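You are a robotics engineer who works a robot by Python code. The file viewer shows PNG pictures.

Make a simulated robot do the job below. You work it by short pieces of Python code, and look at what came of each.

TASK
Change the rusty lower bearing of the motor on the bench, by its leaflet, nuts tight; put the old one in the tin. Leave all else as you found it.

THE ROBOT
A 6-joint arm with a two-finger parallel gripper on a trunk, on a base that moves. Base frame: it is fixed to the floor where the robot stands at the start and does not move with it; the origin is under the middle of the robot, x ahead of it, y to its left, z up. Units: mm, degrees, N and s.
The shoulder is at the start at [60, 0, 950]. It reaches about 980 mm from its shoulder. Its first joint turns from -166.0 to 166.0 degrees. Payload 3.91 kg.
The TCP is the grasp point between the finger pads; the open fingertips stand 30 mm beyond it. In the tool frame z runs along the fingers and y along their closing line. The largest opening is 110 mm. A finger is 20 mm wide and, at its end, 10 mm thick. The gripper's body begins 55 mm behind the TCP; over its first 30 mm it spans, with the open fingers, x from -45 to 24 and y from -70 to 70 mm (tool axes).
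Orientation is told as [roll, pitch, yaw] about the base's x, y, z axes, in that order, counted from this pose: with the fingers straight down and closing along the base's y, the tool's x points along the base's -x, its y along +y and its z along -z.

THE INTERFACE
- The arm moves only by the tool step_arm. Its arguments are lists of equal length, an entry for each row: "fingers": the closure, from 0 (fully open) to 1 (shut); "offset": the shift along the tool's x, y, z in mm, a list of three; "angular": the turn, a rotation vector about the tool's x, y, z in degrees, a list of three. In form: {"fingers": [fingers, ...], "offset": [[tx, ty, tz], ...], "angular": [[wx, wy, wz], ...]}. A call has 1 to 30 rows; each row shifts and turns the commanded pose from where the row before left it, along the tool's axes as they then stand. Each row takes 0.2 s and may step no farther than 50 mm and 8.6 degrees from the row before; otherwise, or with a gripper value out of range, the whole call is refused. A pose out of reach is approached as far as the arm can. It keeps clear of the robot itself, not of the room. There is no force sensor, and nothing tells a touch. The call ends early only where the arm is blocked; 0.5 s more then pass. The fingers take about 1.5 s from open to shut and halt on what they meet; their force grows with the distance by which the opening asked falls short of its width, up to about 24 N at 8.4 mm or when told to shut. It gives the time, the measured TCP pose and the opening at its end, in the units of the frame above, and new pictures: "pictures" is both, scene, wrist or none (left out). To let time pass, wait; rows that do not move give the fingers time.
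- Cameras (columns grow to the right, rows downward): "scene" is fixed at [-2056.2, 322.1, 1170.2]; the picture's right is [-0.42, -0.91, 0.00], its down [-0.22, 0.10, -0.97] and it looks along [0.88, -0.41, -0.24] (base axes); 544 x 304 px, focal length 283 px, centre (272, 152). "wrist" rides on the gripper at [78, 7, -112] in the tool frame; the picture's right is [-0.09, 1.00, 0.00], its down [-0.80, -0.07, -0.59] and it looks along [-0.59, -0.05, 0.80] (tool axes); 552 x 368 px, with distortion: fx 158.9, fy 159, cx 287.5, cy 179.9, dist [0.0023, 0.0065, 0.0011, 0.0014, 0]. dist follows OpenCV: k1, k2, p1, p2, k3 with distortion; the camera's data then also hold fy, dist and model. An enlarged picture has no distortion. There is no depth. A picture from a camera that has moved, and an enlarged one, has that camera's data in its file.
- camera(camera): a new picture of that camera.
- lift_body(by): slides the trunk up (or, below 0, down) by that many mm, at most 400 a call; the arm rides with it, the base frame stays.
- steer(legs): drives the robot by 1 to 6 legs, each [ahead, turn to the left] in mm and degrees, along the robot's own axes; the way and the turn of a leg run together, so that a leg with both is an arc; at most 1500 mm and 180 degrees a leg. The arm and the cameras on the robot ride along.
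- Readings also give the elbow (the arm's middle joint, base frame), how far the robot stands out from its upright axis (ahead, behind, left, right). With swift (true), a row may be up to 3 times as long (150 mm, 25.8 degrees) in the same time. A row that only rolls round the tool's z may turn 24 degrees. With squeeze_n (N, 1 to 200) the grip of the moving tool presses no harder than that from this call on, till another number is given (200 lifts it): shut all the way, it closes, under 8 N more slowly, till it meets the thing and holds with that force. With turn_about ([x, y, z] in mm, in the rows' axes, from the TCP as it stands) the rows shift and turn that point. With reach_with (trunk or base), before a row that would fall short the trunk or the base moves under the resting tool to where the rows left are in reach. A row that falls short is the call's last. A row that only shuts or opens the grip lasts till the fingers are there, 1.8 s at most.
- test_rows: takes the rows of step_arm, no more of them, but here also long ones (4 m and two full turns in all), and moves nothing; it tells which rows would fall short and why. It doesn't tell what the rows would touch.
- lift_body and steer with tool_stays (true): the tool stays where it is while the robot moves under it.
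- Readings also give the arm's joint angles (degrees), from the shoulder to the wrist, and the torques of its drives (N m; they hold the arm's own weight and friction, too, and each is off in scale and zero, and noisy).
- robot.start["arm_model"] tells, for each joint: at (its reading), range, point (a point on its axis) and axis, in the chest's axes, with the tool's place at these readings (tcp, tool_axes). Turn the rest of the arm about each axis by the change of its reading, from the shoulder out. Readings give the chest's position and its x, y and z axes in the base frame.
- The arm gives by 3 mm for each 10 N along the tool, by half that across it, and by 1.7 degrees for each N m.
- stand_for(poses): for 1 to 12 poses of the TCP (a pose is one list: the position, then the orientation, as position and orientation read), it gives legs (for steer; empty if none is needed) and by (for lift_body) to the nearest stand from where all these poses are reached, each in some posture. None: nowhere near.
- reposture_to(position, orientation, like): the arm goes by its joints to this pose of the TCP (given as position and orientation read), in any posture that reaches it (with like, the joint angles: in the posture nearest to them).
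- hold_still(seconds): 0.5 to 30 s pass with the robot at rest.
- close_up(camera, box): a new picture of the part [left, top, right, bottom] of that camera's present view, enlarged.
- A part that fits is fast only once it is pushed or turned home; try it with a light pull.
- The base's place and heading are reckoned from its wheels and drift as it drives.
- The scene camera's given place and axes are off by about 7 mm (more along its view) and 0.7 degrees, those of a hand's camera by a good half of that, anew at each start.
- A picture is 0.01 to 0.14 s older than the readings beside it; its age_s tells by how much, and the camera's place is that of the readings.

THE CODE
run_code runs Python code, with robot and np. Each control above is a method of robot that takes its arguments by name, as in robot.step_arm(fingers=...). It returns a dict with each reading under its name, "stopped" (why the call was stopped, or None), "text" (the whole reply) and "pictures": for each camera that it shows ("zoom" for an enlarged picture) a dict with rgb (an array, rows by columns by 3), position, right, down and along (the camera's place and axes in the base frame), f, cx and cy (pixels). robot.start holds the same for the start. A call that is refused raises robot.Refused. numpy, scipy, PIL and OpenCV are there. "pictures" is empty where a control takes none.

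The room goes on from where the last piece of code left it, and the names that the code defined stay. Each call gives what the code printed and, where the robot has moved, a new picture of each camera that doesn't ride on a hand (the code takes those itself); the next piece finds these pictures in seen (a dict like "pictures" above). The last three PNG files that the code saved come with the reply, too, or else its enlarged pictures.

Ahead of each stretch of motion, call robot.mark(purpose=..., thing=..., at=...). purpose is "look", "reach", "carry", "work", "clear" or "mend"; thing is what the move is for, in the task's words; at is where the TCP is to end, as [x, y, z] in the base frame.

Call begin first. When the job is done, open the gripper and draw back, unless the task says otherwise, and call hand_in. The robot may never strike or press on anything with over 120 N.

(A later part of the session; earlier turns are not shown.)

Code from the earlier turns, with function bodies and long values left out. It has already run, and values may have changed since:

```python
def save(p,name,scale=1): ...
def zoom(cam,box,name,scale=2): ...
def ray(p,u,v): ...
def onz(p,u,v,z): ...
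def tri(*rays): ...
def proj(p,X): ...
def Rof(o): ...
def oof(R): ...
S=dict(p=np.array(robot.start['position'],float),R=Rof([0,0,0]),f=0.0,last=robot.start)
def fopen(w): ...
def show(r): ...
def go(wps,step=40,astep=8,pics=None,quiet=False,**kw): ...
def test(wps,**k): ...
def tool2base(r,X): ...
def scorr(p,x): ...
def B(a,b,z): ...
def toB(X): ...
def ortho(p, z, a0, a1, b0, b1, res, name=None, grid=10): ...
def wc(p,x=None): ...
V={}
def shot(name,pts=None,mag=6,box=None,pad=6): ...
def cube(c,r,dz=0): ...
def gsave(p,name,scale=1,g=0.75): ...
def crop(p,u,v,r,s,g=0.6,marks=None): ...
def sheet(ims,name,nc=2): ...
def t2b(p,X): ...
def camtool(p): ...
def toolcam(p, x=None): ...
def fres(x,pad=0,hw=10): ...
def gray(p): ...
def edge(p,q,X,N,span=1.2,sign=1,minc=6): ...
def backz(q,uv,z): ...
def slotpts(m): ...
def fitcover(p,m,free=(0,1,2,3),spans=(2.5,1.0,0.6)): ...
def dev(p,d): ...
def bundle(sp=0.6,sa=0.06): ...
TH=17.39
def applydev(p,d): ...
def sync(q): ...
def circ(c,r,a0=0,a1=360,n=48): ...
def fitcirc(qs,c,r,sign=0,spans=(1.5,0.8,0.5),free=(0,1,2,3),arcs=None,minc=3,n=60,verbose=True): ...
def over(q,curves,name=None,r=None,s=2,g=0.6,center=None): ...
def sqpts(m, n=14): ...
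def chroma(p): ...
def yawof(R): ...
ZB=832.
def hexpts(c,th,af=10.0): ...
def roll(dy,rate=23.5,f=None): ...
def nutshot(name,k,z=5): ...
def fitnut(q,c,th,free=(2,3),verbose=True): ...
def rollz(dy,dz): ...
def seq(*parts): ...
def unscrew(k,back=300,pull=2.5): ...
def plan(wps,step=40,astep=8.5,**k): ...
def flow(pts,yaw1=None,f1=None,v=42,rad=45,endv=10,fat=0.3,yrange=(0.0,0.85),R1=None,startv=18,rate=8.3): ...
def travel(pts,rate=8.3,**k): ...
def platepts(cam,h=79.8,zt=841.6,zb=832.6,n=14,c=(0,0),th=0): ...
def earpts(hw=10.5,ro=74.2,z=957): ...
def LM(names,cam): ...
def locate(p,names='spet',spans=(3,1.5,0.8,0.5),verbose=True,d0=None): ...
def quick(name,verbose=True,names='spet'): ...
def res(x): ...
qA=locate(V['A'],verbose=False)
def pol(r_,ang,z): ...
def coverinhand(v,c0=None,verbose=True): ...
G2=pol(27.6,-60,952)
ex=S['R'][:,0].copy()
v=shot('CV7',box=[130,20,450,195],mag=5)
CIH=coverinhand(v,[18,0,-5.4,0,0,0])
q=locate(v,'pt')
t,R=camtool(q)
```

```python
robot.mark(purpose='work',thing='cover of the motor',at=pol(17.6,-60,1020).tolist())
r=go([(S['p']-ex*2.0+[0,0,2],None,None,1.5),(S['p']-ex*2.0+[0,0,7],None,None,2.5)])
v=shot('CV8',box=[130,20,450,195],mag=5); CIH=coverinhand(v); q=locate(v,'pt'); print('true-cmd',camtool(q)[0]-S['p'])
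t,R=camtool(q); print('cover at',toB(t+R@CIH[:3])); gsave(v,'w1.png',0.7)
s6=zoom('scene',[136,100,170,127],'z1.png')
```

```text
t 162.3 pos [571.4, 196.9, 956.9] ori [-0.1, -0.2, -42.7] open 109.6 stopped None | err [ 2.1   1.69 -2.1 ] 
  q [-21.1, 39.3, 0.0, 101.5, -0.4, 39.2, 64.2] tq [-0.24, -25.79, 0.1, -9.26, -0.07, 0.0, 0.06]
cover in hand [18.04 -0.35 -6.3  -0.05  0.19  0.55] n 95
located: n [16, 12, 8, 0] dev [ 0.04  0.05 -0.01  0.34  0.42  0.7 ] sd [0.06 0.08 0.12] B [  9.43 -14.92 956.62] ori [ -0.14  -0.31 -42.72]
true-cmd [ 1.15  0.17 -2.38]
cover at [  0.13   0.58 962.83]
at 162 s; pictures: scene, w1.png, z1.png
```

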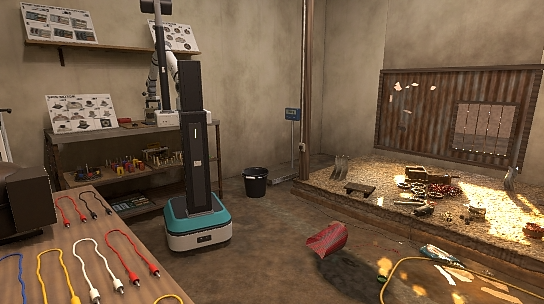

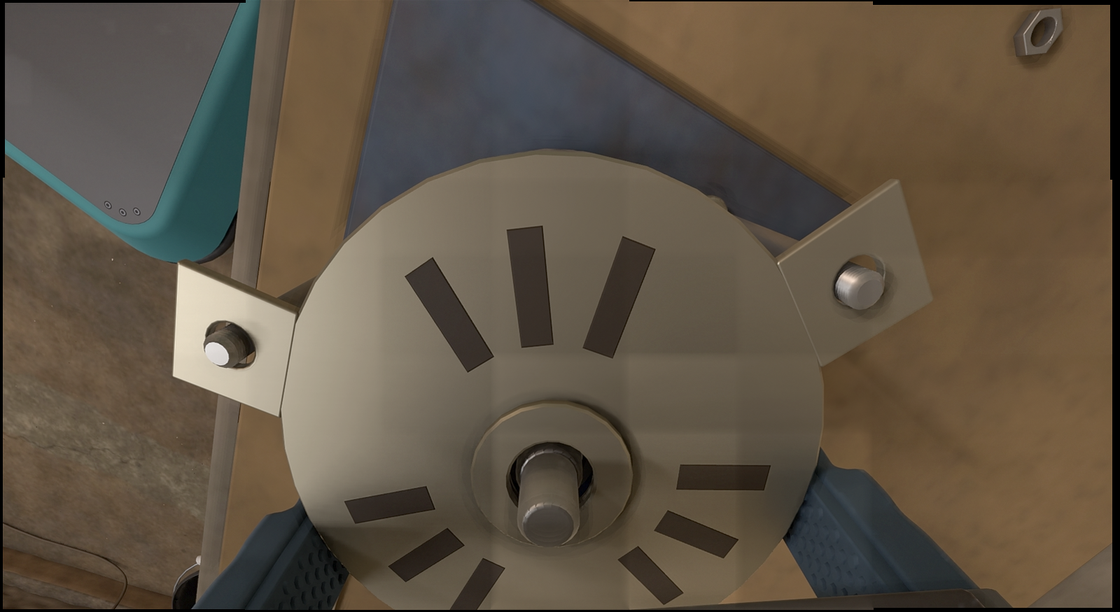

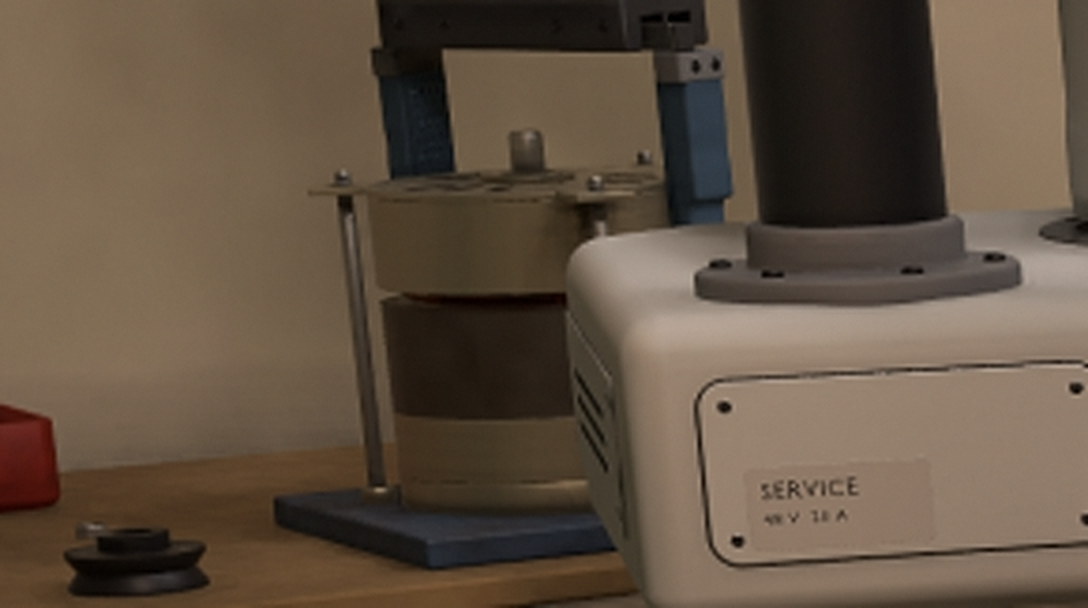

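```python
r=robot.hold_still(seconds=2); S['last']=r; show(r)
v=shot('CV9',box=[130,20,450,195],mag=5); CIH=coverinhand(v); q=locate(v,'pt'); print('true-cmd',camtool(q)[0]-S['p'])
t,R=camtool(q); print('cover at',toB(t+R@CIH[:3])); gsave(v,'w1.png',0.4)
```

```text
t 164.3 pos [570.5, 196.4, 957.8] ori [-0.1, -0.2, -42.7] open 109.6 stopped None | err [ 1.2   1.19 -1.2 ] 
  q [-21.1, 39.2, 0.0, 101.5, -0.4, 39.3, 64.2] tq [-0.66, -24.86, 0.15, -8.76, -0.07, -0.01, 0.07]
cover in hand [18.04 -0.35 -6.3  -0.05  0.19  0.55] n 95
located: n [16, 12, 7, 0] dev [ 0.1   0.08  0.06  0.45 -0.32  1.88] sd [0.06 0.1  0.14] B [  9.47 -15.12 958.02] ori [ -0.13  -0.26 -42.76]
true-cmd [ 1.25 -0.01 -0.98]
cover at [  0.18   0.39 964.24]
at 164 s; pictures: scene, w1.png
```

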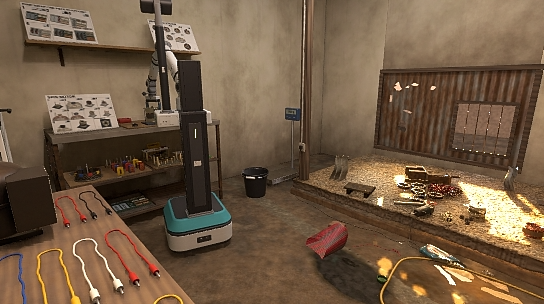

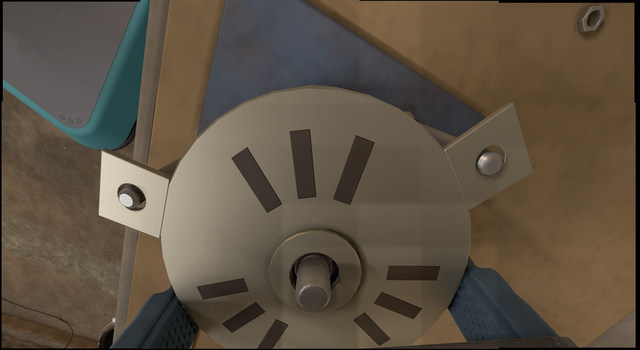

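```python
sync(q)
COV=B(175,0,ZB); off=S['R']@np.array([CIH[0],CIH[1],0])
robot.mark(purpose='carry',thing='cover of the motor',at=(COV-off+[0,0,32]).tolist())
p0=B(0,0,0)-off
r=go([(p0+[0,0,966],None,None,4),(p0+[0,0,1030],None,None,11)])
v=shot('CV10',box=[130,20,450,195],mag=5); CIH=coverinhand(v); gsave(v,'w1.png',0.7)
s6=zoom('scene',[136,96,170,123],'z1.png')
```

```text
t 166.2 pos [569.4, 195.9, 1027.7] ori [-0.2, -0.2, -42.7] open 109.6 stopped None | err [-1.12  1.06 -2.3 ] 
  q [-21.1, 32.5, 0.0, 100.2, -0.4, 47.3, 64.1] tq [-0.37, -23.76, 0.07, -10.03, -0.09, -0.04, 0.13]
cover in hand [18.04 -0.34 -6.3  -0.04  0.2   0.55] n 95
at 166 s; pictures: scene, w1.png, z1.png
```

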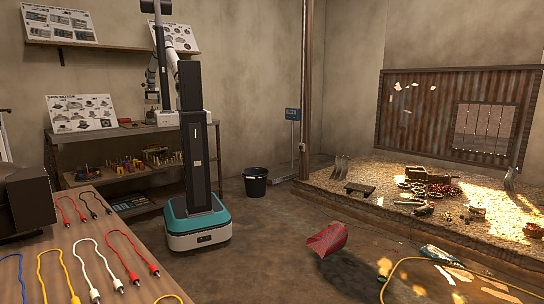

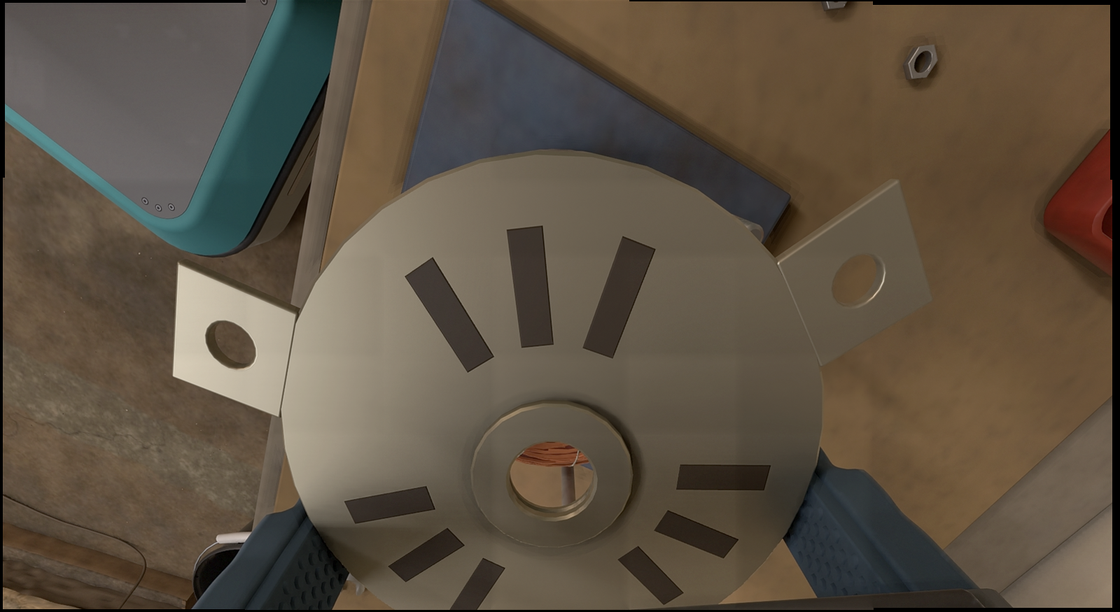

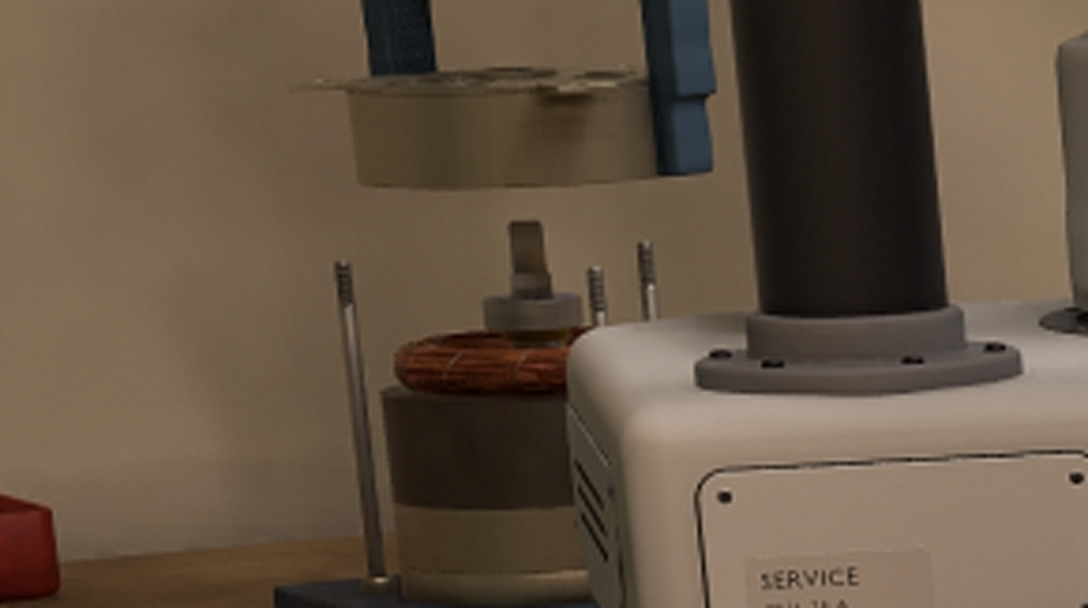

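```python
pc=COV-off
r=travel([pc+[0,0,198],pc+[0,0,37]],v=26,startv=6,endv=6,rad=40)
v=shot('CV11',box=[130,20,450,195],mag=5); CIH=coverinhand(v)
r=go([(pc+[0,0,31.2],None,None,2)])
v=shot('CV12',box=[130,20,450,195],mag=5); CIH=coverinhand(v); gsave(v,'w1.png',0.7); print(camtool(v)[0]-pc)
```

```text
t 170.6 pos [735.4, 246.2, 869.2] ori [0.1, 0.0, -42.7] open 109.6 stopped None | err [-2.12 -0.95  0.2 ] 
  q [-20.1, 69.4, 0.0, 53.7, -0.1, 56.7, 62.9] tq [-0.43, -33.36, -0.05, -11.01, -0.08, 0.03, 0.08]
cover in hand [18.05 -0.35 -6.28 -0.03  0.21  0.57] n 95
t 171.5 pos [735.8, 246.1, 863.8] ori [0.1, 0.0, -42.7] open 109.6 stopped None | err [-1.72 -1.05  0.6 ] 
  q [-20.1, 69.9, 0.0, 53.5, -0.1, 56.4, 62.8] tq [-0.47, -34.66, 0.14, -10.71, 0.01, -0.08, 0.06]
cover in hand [18.05 -0.35 -6.28 -0.03  0.21  0.57] n 95
[-1.74 -1.28 31.55]
at 172 s; pictures: scene, w1.png
```

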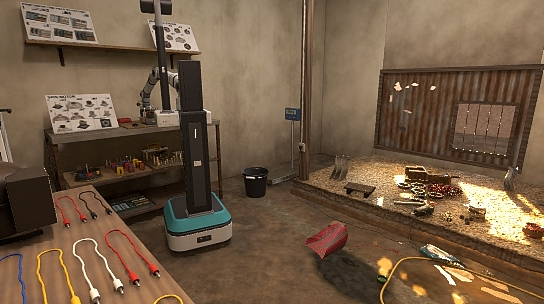

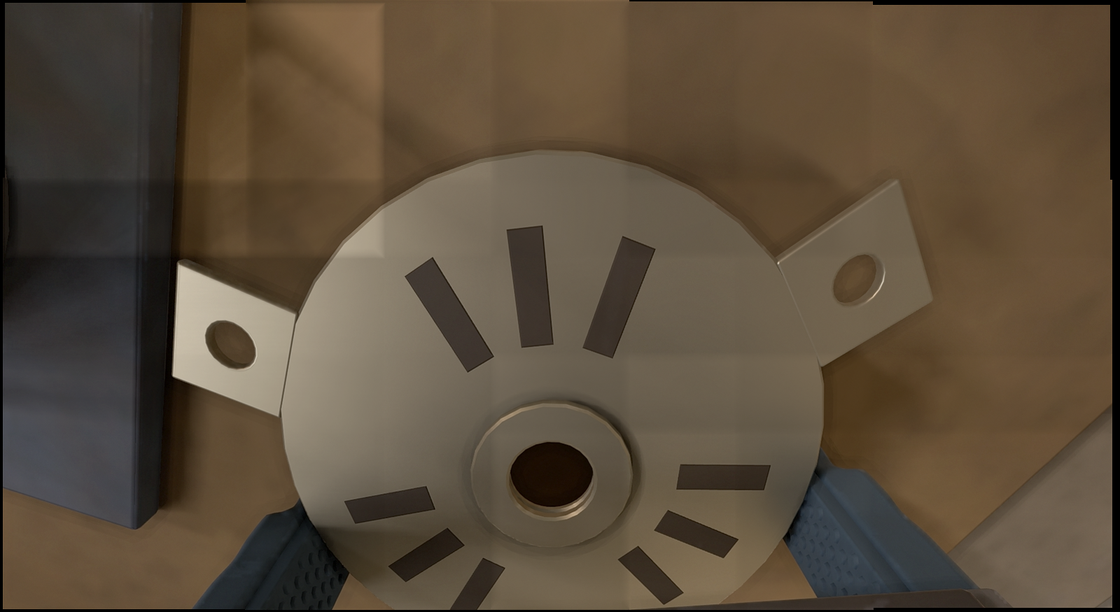

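```python
r=go([(pc+[0,0,29.7],None,None,1)])
robot.mark(purpose='clear',thing='cover of the motor',at=(pc+[0,0,120]).tolist())
r=go([(None,None,0.0),(None,None,None),(S['p']-ex*9+[0,0,1],None,None,3)])
v=shot('CV13',box=[130,20,450,195],mag=5); CIH2=coverinhand(v,[27,0,-6,0,0,0.5]); gsave(v,'w1.png',0.7); t,R=camtool(v); COVm=t+R@CIH2[:3]; print(toB(COVm))
```

```text
t 172.2 pos [736.5, 246.9, 863.9] ori [0.0, 0.0, -42.7] open 109.6 stopped None | err [-1.02 -0.25  2.2 ] 
  q [-20.1, 70.2, 0.0, 53.1, -0.1, 56.6, 62.9] tq [-0.34, -33.21, 0.13, -10.01, -0.01, -0.37, -0.01]
t 173.7 pos [741.8, 242.0, 865.0] ori [0.0, 0.0, -42.7] open 110.1 stopped None | err [-2.34  0.95  2.3 ] 
  q [-19.6, 70.7, 0.0, 51.8, -0.1, 57.5, 62.3] tq [-0.14, -30.07, 0.12, -8.78, -0.13, -0.14, 0.05]
cover in hand [25.75  0.14 -4.67  0.02  0.16  0.52] n 99
[173.43  -0.1  867.36]
at 174 s; pictures: scene, w1.png
```

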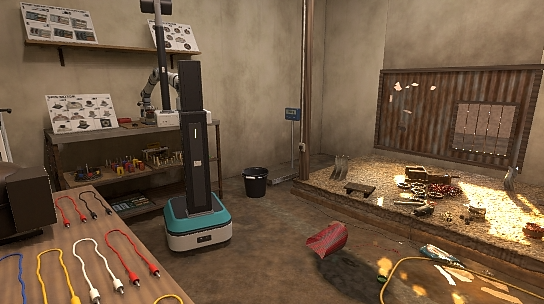

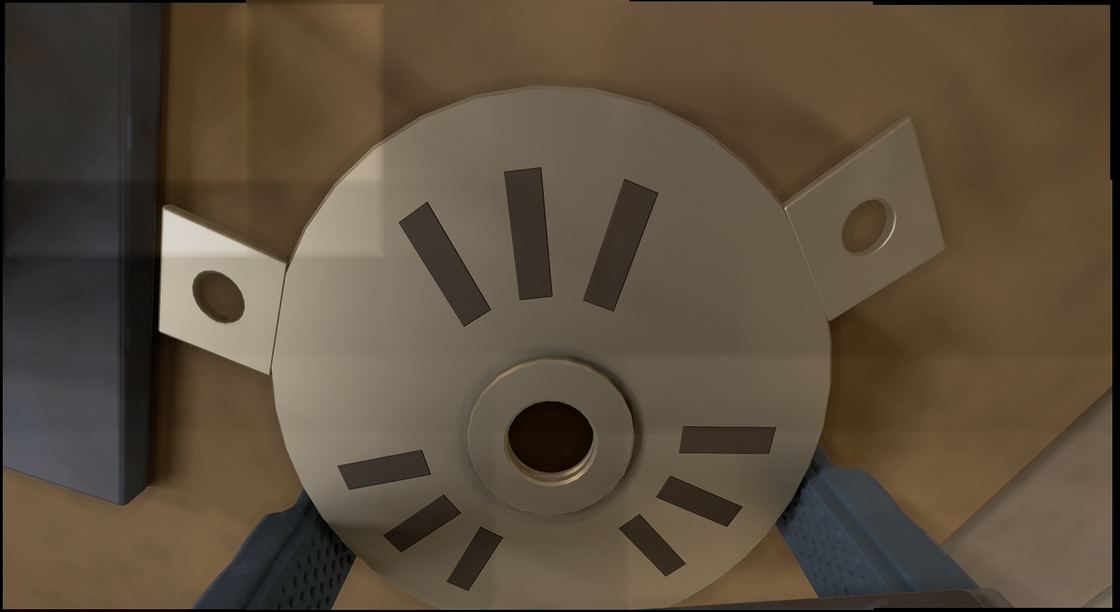

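```python
robot.mark(purpose='reach',thing='upper bearing',at=B(0,0,974).tolist())
r=travel([S['p']+[0,0,180],B(0,0,1045),B(0,0,1016)],f1=fopen(50),fat=0.3)
v=shot('R1',box=[170,20,420,195]); q=locate(v,'pt'); qR1=q; gsave(v,'w1.png',0.8); print('true-cmd',camtool(q)[0]-S['p'])
s6=zoom('scene',[141,103,163,117],'z1.png')
```

```text
t 176.9 pos [553.6, 207.0, 1017.4] ori [0.0, 0.1, -42.7] open 50.2 stopped None | err [-3.4  0.2  1.4] 
  q [-22.8, 32.4, 0.0, 102.3, 0.0, 45.2, 65.5] tq [-0.62, -21.22, -0.1, -8.1, -0.1, -0.03, 0.1]
located: n [33, 12, 7, 6] dev [ 0.05  0.04 -0.02  0.37  0.48  0.3 ] sd [0.08 0.09 0.12] B [  -1.82    0.48 1017.7 ] ori [ -0.    -0.08 -42.74]
true-cmd [-1.88 -0.09  1.7 ]
at 177 s; pictures: scene, w1.png, z1.png
```

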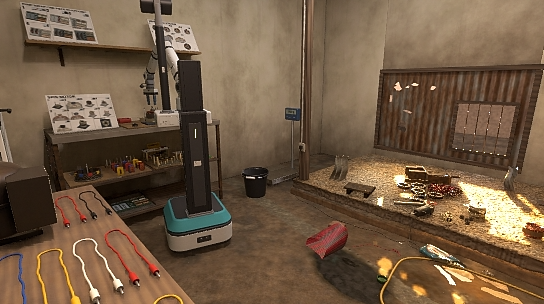

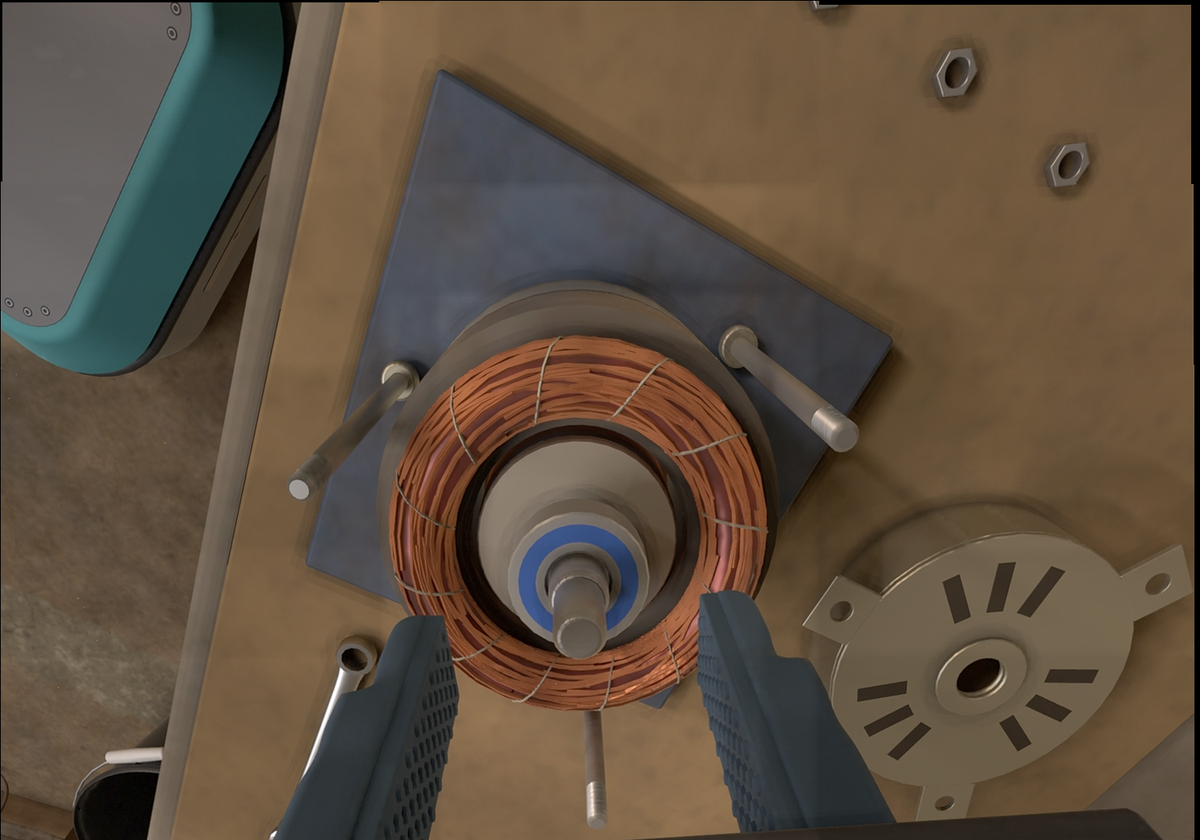

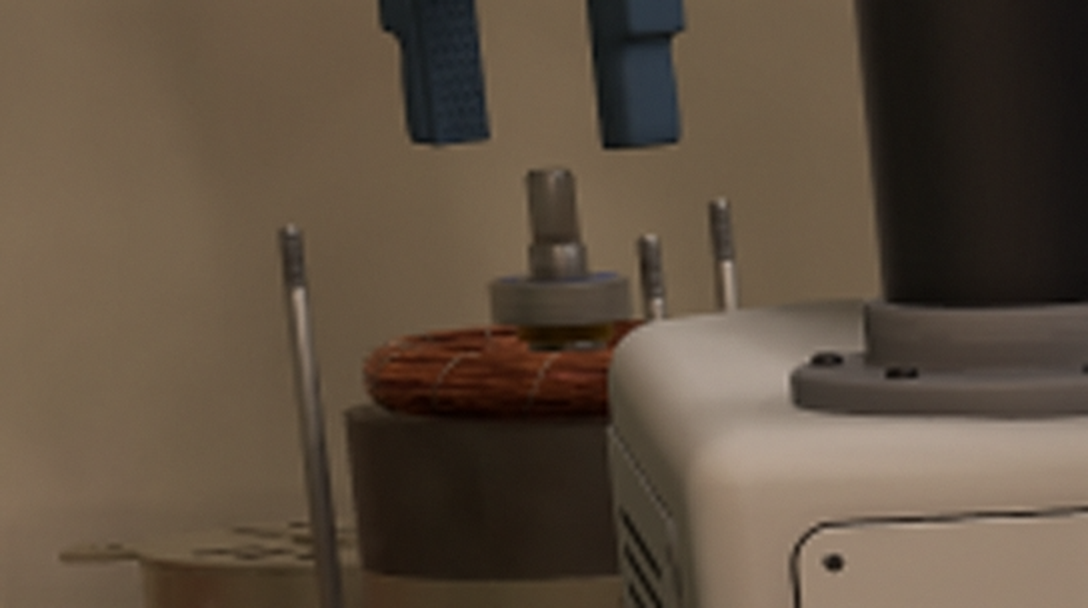

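```python
q=qR1
mb=fitcirc([chroma(q)],B(0,0,953),14.5,1,free=(2,3),minc=15); mb2=fitcirc([chroma(q)],B(0,0,953),10.2,-1,free=(2,3),minc=15)
mo=fitcirc([q],B(0,0,953),17.5,0,free=(2,3))
mt=fitcirc([q],B(0,0,982),5,0,free=(2,3))
mr=fitcirc([q],B(0,0,925),27,-1,free=(2,3),spans=(4,2,1,0.5))
ms=fitcirc([q],B(0,0,919),55,0,free=(2,3),arcs=[(60,220)])
over(q,[circ(m[:3],m[3],n=72)[0] for m in(mb,mo,mt,mr,ms)]+[circ(B(0,0,919),30,n=72)[0]],'c1.png',center=B(0,0,930),r=290,s=2);
```

```text
circle [557.   206.8  952.31  14.68] B [  0.     0.   952.31] inl 50 / 50
circle [557.   206.8  952.32  10.45] B [  0.     0.   952.32] inl 47 / 48
circle [557.   206.8  951.72  17.36] B [  0.     0.   951.72] inl 42 / 56
circle [557.   206.8  981.92   4.83] B [  0.     0.   981.92] inl 33 / 57
circle [557.   206.8  926.46  26.81] B [  0.     0.   926.46] inl 28 / 48
circle [557.   206.8  919.73  55.54] B [  0.     0.   919.73] inl 41 / 46
at 177 s; pictures: c1.png
```

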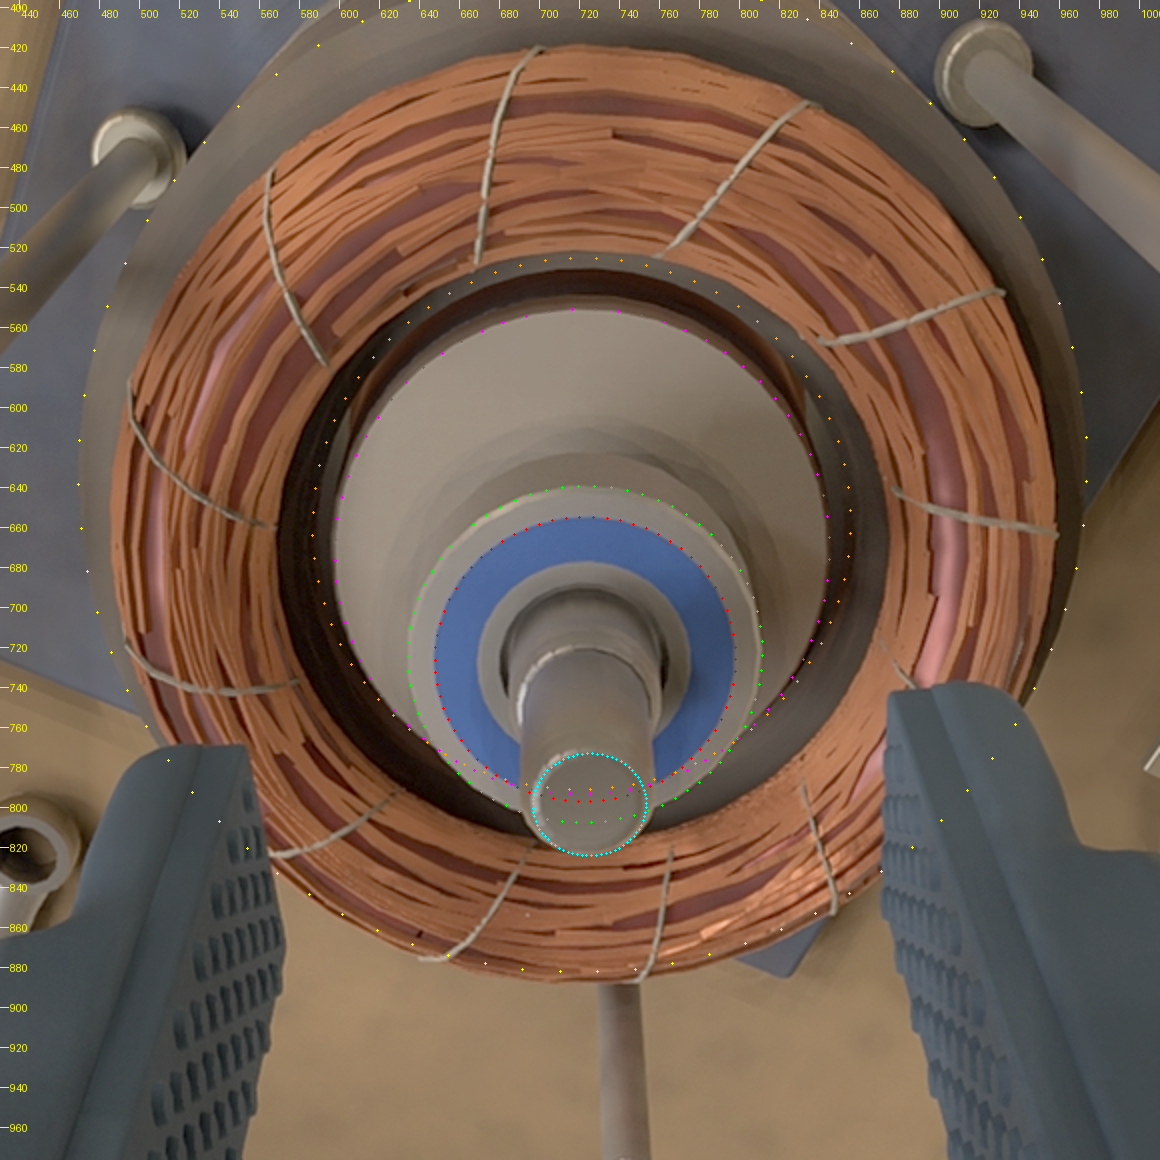

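```python
r=go([(B(0,0,985),None,None,16),(B(0,0,972.3),None,None,6)])
v=shot('R2',box=[170,20,420,195]); q=locate(v,'pt'); qR2=q; e=camtool(q)[0]-S['p']; print('true-cmd',e)
S['p']=S['p']+0.8*e
robot.mark(purpose='work',thing='upper bearing',at=B(0,0,1022).tolist())
r=go(([(B(0,0,972.5),None,None)] if np.linalg.norm(e)>0.7 else [])+[(None,None,1.0)])
r=go([(B(0,0,980),None,None,2)])
v=shot('R3',box=[170,20,420,195]); q=locate(v,'pt'); print('true-cmd',camtool(q)[0]-S['p']); t,R=camtool(q)
mb=fitcirc([chroma(q)],t+[0,0,-20],14.68,1,free=(0,1,2),minc=15,spans=(3,1.5,0.8)); print('in hand',R.T@(mb[:3]-t)); gsave(v,'w1.png',0.7)
s6=zoom('scene',[141,103,163,117],'z1.png')
```

```text
t 178.2 pos [552.6, 207.8, 973.5] ori [0.0, 0.1, -42.7] open 50.2 stopped None | err [-4.4  1.   1.2] 
  q [-22.9, 36.5, 0.0, 103.5, 0.0, 39.9, 65.6] tq [-0.36, -22.1, -0.04, -7.93, -0.1, -0.09, 0.08]
located: n [30, 12, 10, 0] dev [ 0.07  0.09  0.05 -0.16  0.1   0.28] sd [0.06 0.07 0.1 ] B [ -2.36   1.28 973.73] ori [ -0.05  -0.07 -42.81]
true-cmd [-2.64  0.51  1.43]
t 179.7 pos [556.5, 207.1, 971.7] ori [0.0, 0.1, -42.7] open 33.8 stopped None | err [-0.5  0.3 -0.8] 
  q [-22.7, 36.8, 0.0, 103.1, 0.0, 40.0, 65.5] tq [-0.71, -19.4, 0.09, -7.13, -0.14, -0.16, 0.08]
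t 180.9 pos [556.7, 207.2, 980.3] ori [0.0, 0.1, -42.8] open 33.8 stopped None | err [-0.3  0.4  0.3] 
  q [-22.6, 36.1, 0.0, 102.8, 0.0, 41.0, 65.4] tq [-0.87, -22.16, -0.18, -8.46, -0.33, -0.07, 0.14]
located: n [31, 12, 8, 0] dev [ 0.02  0.11 -0.    0.06  0.74  1.38] sd [0.07 0.08 0.12] B [  0.24  -0.58 980.5 ] ori [  0.01  -0.07 -42.77]
true-cmd [ 0.4  -0.48  0.5 ]
circle [557.92 205.86 959.93  14.68] B [  0.59  -1.17 959.93] inl 50 / 51
in hand [-0.67  0.01 20.56]
at 181 s; pictures: scene, w1.png, z1.png
```

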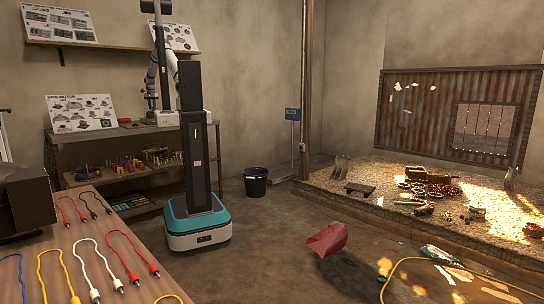

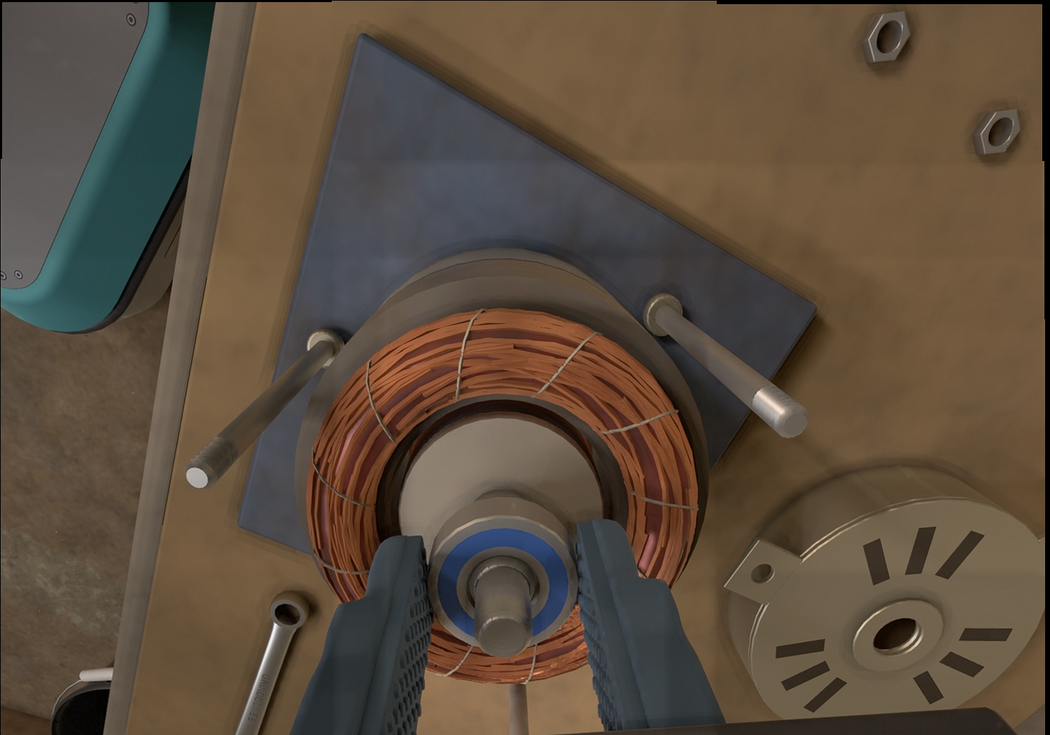

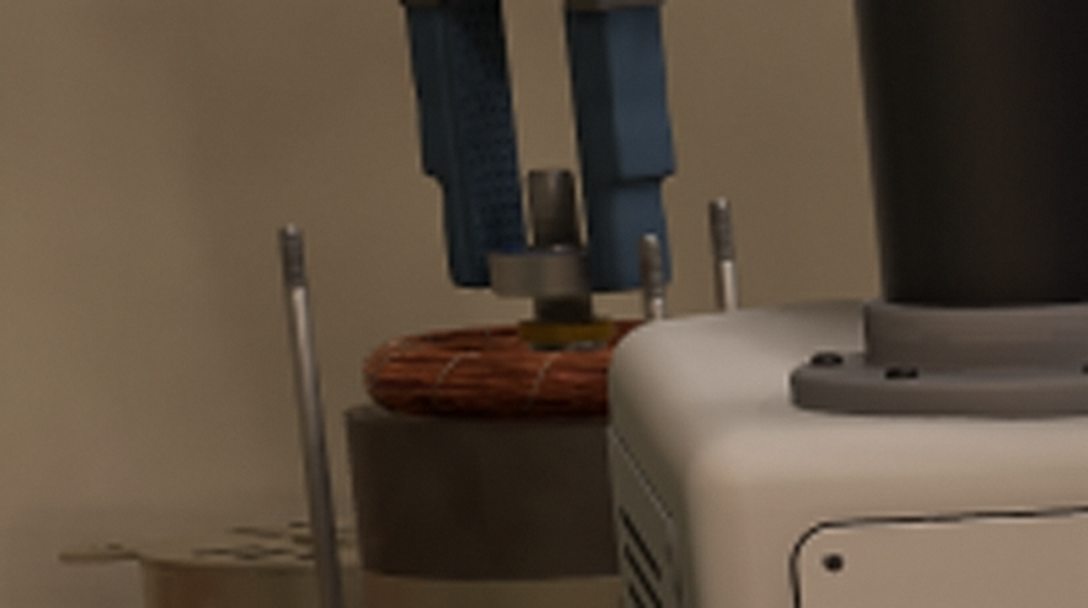

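```python
UB=B(112,-278,ZB)
robot.mark(purpose='carry',thing='upper bearing',at=(UB+[0,0,31]).tolist())
r=go([(B(0,0,1022),None,None,9)],quiet=True)
r=travel([B(0,0,1035),UB+[0,0,195],UB+[0,0,125]],yaw1=TH-90,rad=30)
v=shot('U1',box=[130,20,500,195],mag=5); gsave(v,'w1.png',0.7)
```

```text
t 185.1 pos [746.9, -23.7, 958.0] ori [0.1, 0.0, -72.8] open 33.8 stopped None | err [-0.07  1.32  1.  ] 
  q [2.1, 56.3, 0.0, 66.2, 0.1, 57.4, 70.6] tq [-0.86, -28.15, 0.03, -8.96, -0.13, -0.13, 0.08]
at 185 s; pictures: scene, w1.png
```

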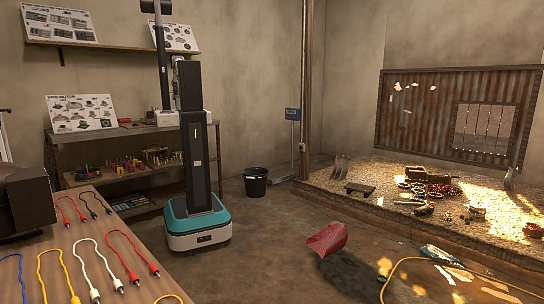

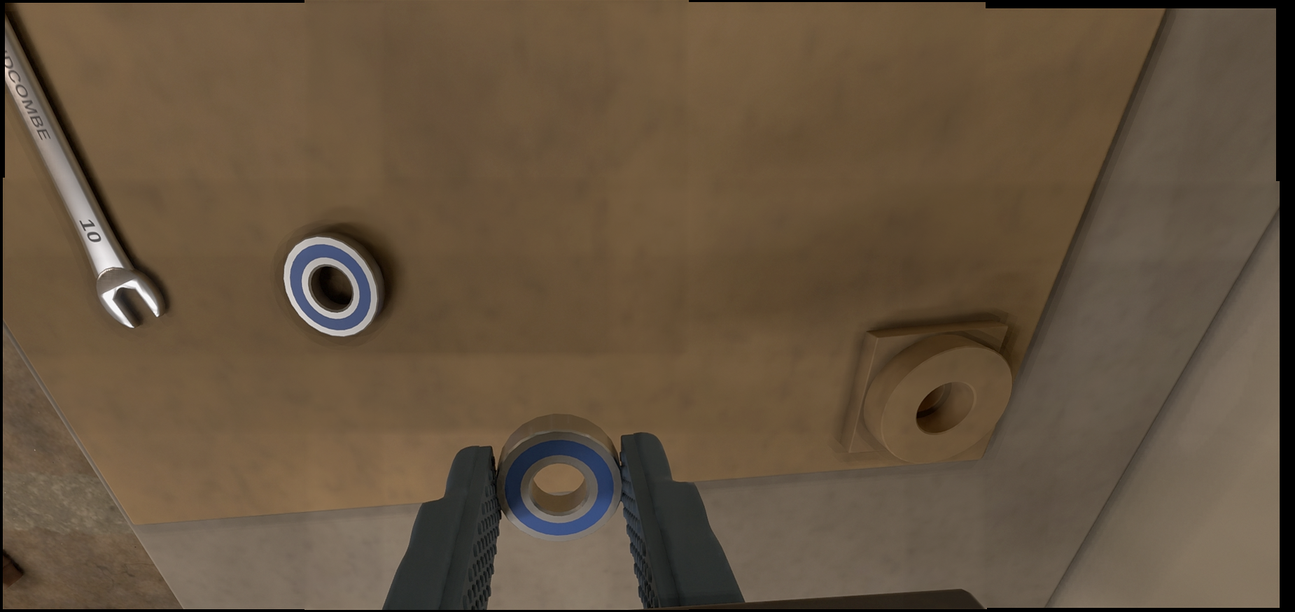

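```python
r=go([(UB+[0,0,65],None,None,30),(UB+[0,0,38],None,None,14),(UB+[0,0,30.8],None,None,4)])
robot.mark(purpose='clear',thing='upper bearing',at=(UB+[0,0,100]).tolist())
r=go([(None,None,fopen(46))])
v=shot('U2',box=[130,60,552,230],mag=5); gsave(v,'w1.png',0.6)
t,R=camtool(v); mb=fitcirc([chroma(v)],t+[0,0,-20],14.68,1,free=(0,1,2),minc=15,spans=(3,1.5,0.8)); print('in hand',R.T@(mb[:3]-t)); UBm=mb.copy()
mn=fitcirc([chroma(V['U1'])],B(28,-238,843),14.68,1,free=(0,1,2),minc=15,spans=(4,2,0.8))
mn2=fitcirc([chroma(qA)],B(28,-238,843),14.68,1,free=(0,1,2),minc=15,spans=(4,2,0.8))
print(toB(onz(wc(V['U1']),945/0.7,407/0.7,858)))
```

```text
t 186.7 pos [747.2, -24.1, 863.1] ori [0.1, 0.0, -72.8] open 33.8 stopped None | err [0.23 0.92 0.3 ] 
  q [2.1, 64.8, 0.0, 64.9, 0.1, 50.2, 70.6] tq [-0.46, -28.58, 0.27, -8.73, -0.1, -0.08, 0.04]
t 187.4 pos [748.8, -25.0, 862.6] ori [0.1, 0.0, -72.8] open 46.0 stopped None | err [ 1.83  0.02 -0.2 ] 
  q [2.1, 64.9, 0.0, 64.6, 0.1, 50.4, 70.6] tq [-0.57, -29.33, -0.28, -8.11, -0.09, -0.12, 0.02]
circle [748.05 -26.75 842.13  14.68] B [ 112.52 -279.97  842.13] inl 60 / 60
in hand [-0.6  -0.18 20.13]
circle [657.61 -14.85 841.45  14.68] B [  29.77 -241.59  841.45] inl 60 / 60
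circle [658.51 -11.42 840.47  14.68] B [  31.65 -238.58  840.47] inl 60 / 60
[ 262.64 -301.84  858.  ]
at 187 s; pictures: scene, w1.png
```

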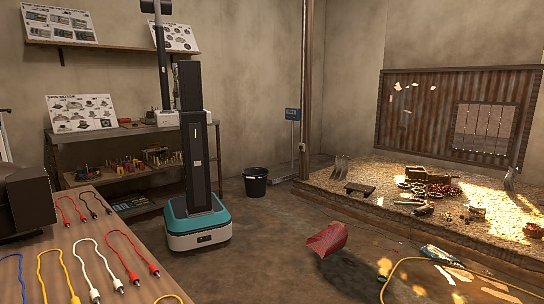

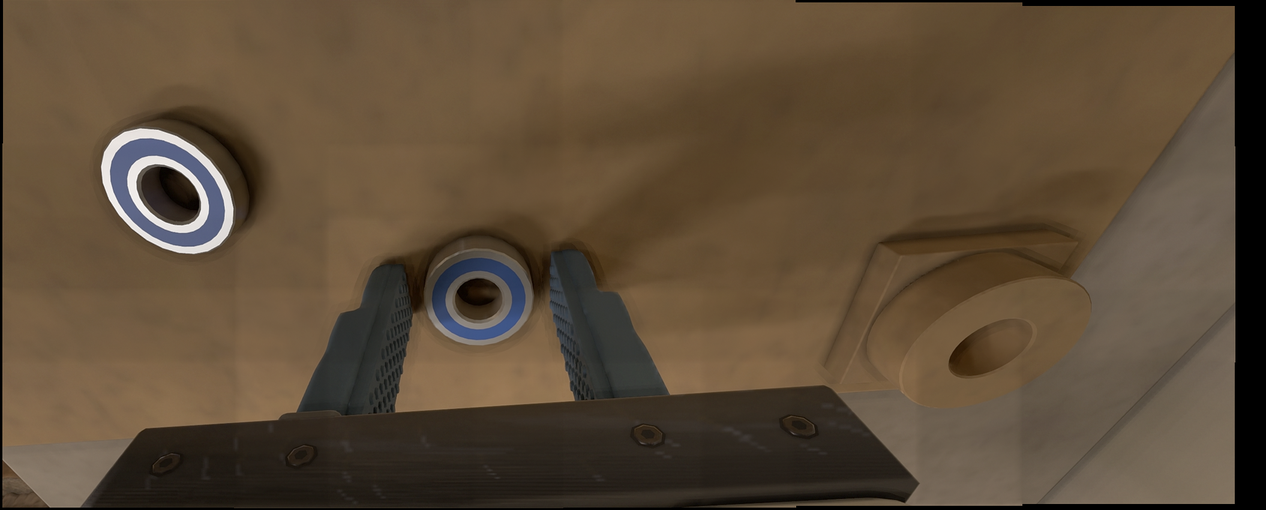

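```python
X,e=tri(ray(wc(V['U1']),945/0.7,407/0.7),ray(wc(V['U2']),991/0.6,347/0.6)); print(toB(X),e)
ms=fitcirc([V['U1'],V['U2']],X,11,0,spans=(2,1)); mso=fitcirc([V['U1'],V['U2']],X,26,0,spans=(3,1.5,1),minc=2); STD=ms.copy()
robot.mark(purpose='reach',thing='brass washer',at=B(0,0,968).tolist())
r=travel([UB+[0,0,200],B(0,0,1045),B(0,0,1016)],f1=fopen(35),fat=0.3,yaw1=TH-60,yrange=(0.2,0.85))
v=shot('W1',box=[170,20,420,195]); q=locate(v,'pt'); qW1=q; print('true-cmd',camtool(q)[0]-S['p'])
mw=fitcirc([chroma(q)],B(0,0,941),12,-1,free=(2,3),minc=10)
sheet([over(V['U1'],[circ(m[:3],m[3])[0] for m in(ms,mso)],r=140,s=3),over(q,[circ(mw[:3],mw[3])[0]],r=140,s=3)],'c1.png')
s6=zoom('scene',[141,103,163,117],'z1.png')
```

```text
[ 264.29 -301.98  856.24] [0.8, 0.8]
circle [899.39  -3.65 856.2   10.51] B [ 263.84 -303.16  856.2 ] inl 57 / 103
circle [900.51  -2.41 855.73  24.24] B [ 265.28 -302.31  855.73] inl 48 / 95
t 190.9 pos [557.6, 208.7, 1015.0] ori [0.1, -0.1, -42.8] open 35.1 stopped None | err [ 0.6  1.9 -1. ] 
  q [-22.8, 33.0, 0.0, 101.7, -0.2, 45.1, 65.7] tq [-1.16, -21.1, -0.08, -7.93, -0.13, -0.14, 0.12]
located: n [32, 12, 5, 6] dev [0.01 0.07 0.   0.09 0.85 0.2 ] sd [0.08 0.09 0.12] B [   1.91    0.42 1015.18] ori [  0.06  -0.23 -42.8 ]
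true-cmd [ 1.7   0.97 -0.82]
circle [557.   206.8  942.07  11.93] B [  0.     0.   942.07] inl 15 / 45
at 191 s; pictures: scene, c1.png, z1.png
```

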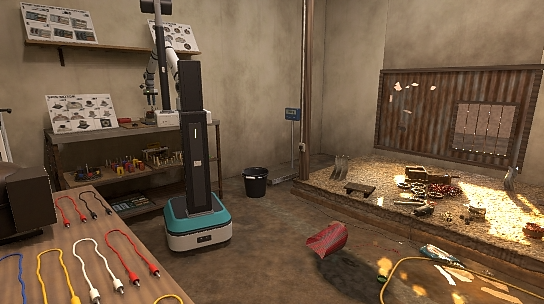

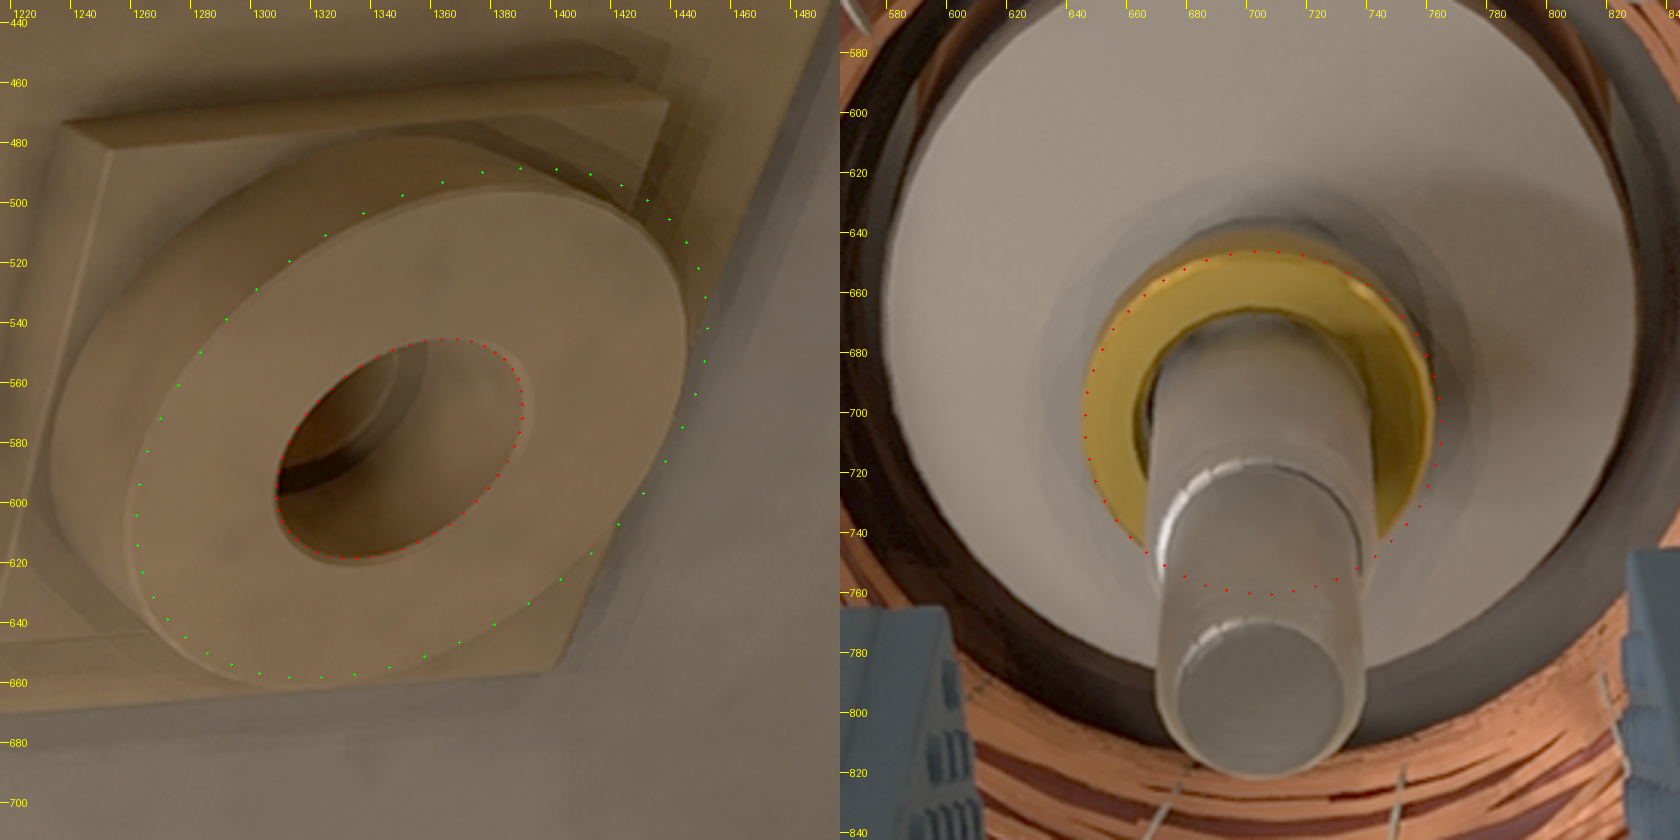

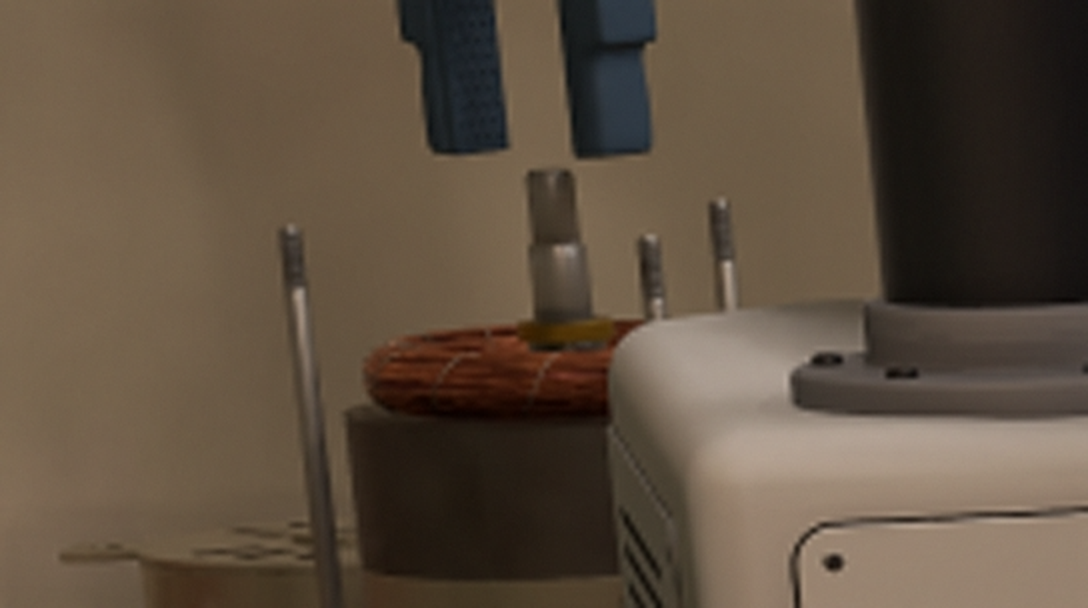

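```python
def settle(name,target,names='pt',gain=0.85,tol=0.6,box=[170,20,420,195]):
    """measure the hand against the motor and return the row that brings it onto the target"""
    v=shot(name,box=box); q=locate(v,names); e=camtool(q)[0]-S['p']; print('true-cmd',e)
    S['p']=S['p']+gain*e
    return q,([(np.array(target,float),None,None)] if np.linalg.norm(S['p']-target)>tol else [])
r=go([(B(0,0,985)-[0.8,0.5,0],None,None,16),(B(0,0,968)-[0.8,0.5,0],None,None,6)])
q,W=settle('W2',B(0,0,967.7))
robot.mark(purpose='work',thing='brass washer',at=B(0,0,1022).tolist())
r=go(W+[(None,None,1.0)])
r=go([(B(0,0,976),None,None,3),(B(0,0,1022),None,None,9)])
v=shot('W3',box=[170,20,420,195]); q=locate(v,'pt'); qW3=q; print('true-cmd',camtool(q)[0]-S['p']); t,R=camtool(q)
mw=fitcirc([q],t+[0,0,-26],8.1,0,free=(0,1,3)); print('in hand',R.T@(mw[:3]-t)); gsave(v,'w1.png',0.7)
s6=zoom('scene',[141,103,163,117],'z1.png')
```

```text
t 192.3 pos [556.8, 207.2, 968.0] ori [0.1, -0.1, -42.8] open 35.1 stopped None | err [0.6 0.9 0. ] 
  q [-22.6, 37.4, 0.0, 103.0, -0.2, 39.4, 65.6] tq [-1.05, -22.0, -0.23, -7.4, -0.15, 0.03, 0.1]
located: n [30, 12, 9, 0] dev [ 0.    0.06 -0.04  0.68  0.1   0.77] sd [0.06 0.07 0.11] B [  0.57  -0.92 968.29] ori [  0.06  -0.19 -42.84]
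true-cmd [ 1.62 -0.21  0.29]
t 193.2 pos [557.1, 207.3, 967.7] ori [0.1, -0.1, -42.8] open 22.3 stopped None | err [0.1 0.5 0. ] 
  q [-22.6, 37.4, 0.0, 103.0, -0.2, 39.5, 65.6] tq [-0.76, -22.15, 0.35, -7.34, -0.13, -0.09, 0.09]
t 195.4 pos [556.3, 208.5, 1021.7] ori [0.1, -0.1, -42.8] open 22.3 stopped None | err [-0.7  1.7 -0.3] 
  q [-22.8, 32.3, 0.0, 101.7, -0.2, 45.8, 65.7] tq [-0.8, -20.49, -0.3, -8.43, -0.14, -0.01, 0.13]
located: n [30, 12, 3, 8] dev [ 0.07  0.08  0.04  0.54  0.39 -0.01] sd [0.09 0.09 0.11] B [   0.42    0.58 1021.78] ori [  0.02  -0.25 -42.8 ]
true-cmd [ 0.23  0.68 -0.22]
circle [556.72 208.05 995.78   8.2 ] B [  0.1    1.28 995.78] inl 34 / 55
in hand [ 0.88  0.06 26.  ]
at 195 s; pictures: scene, w1.png, z1.png
```

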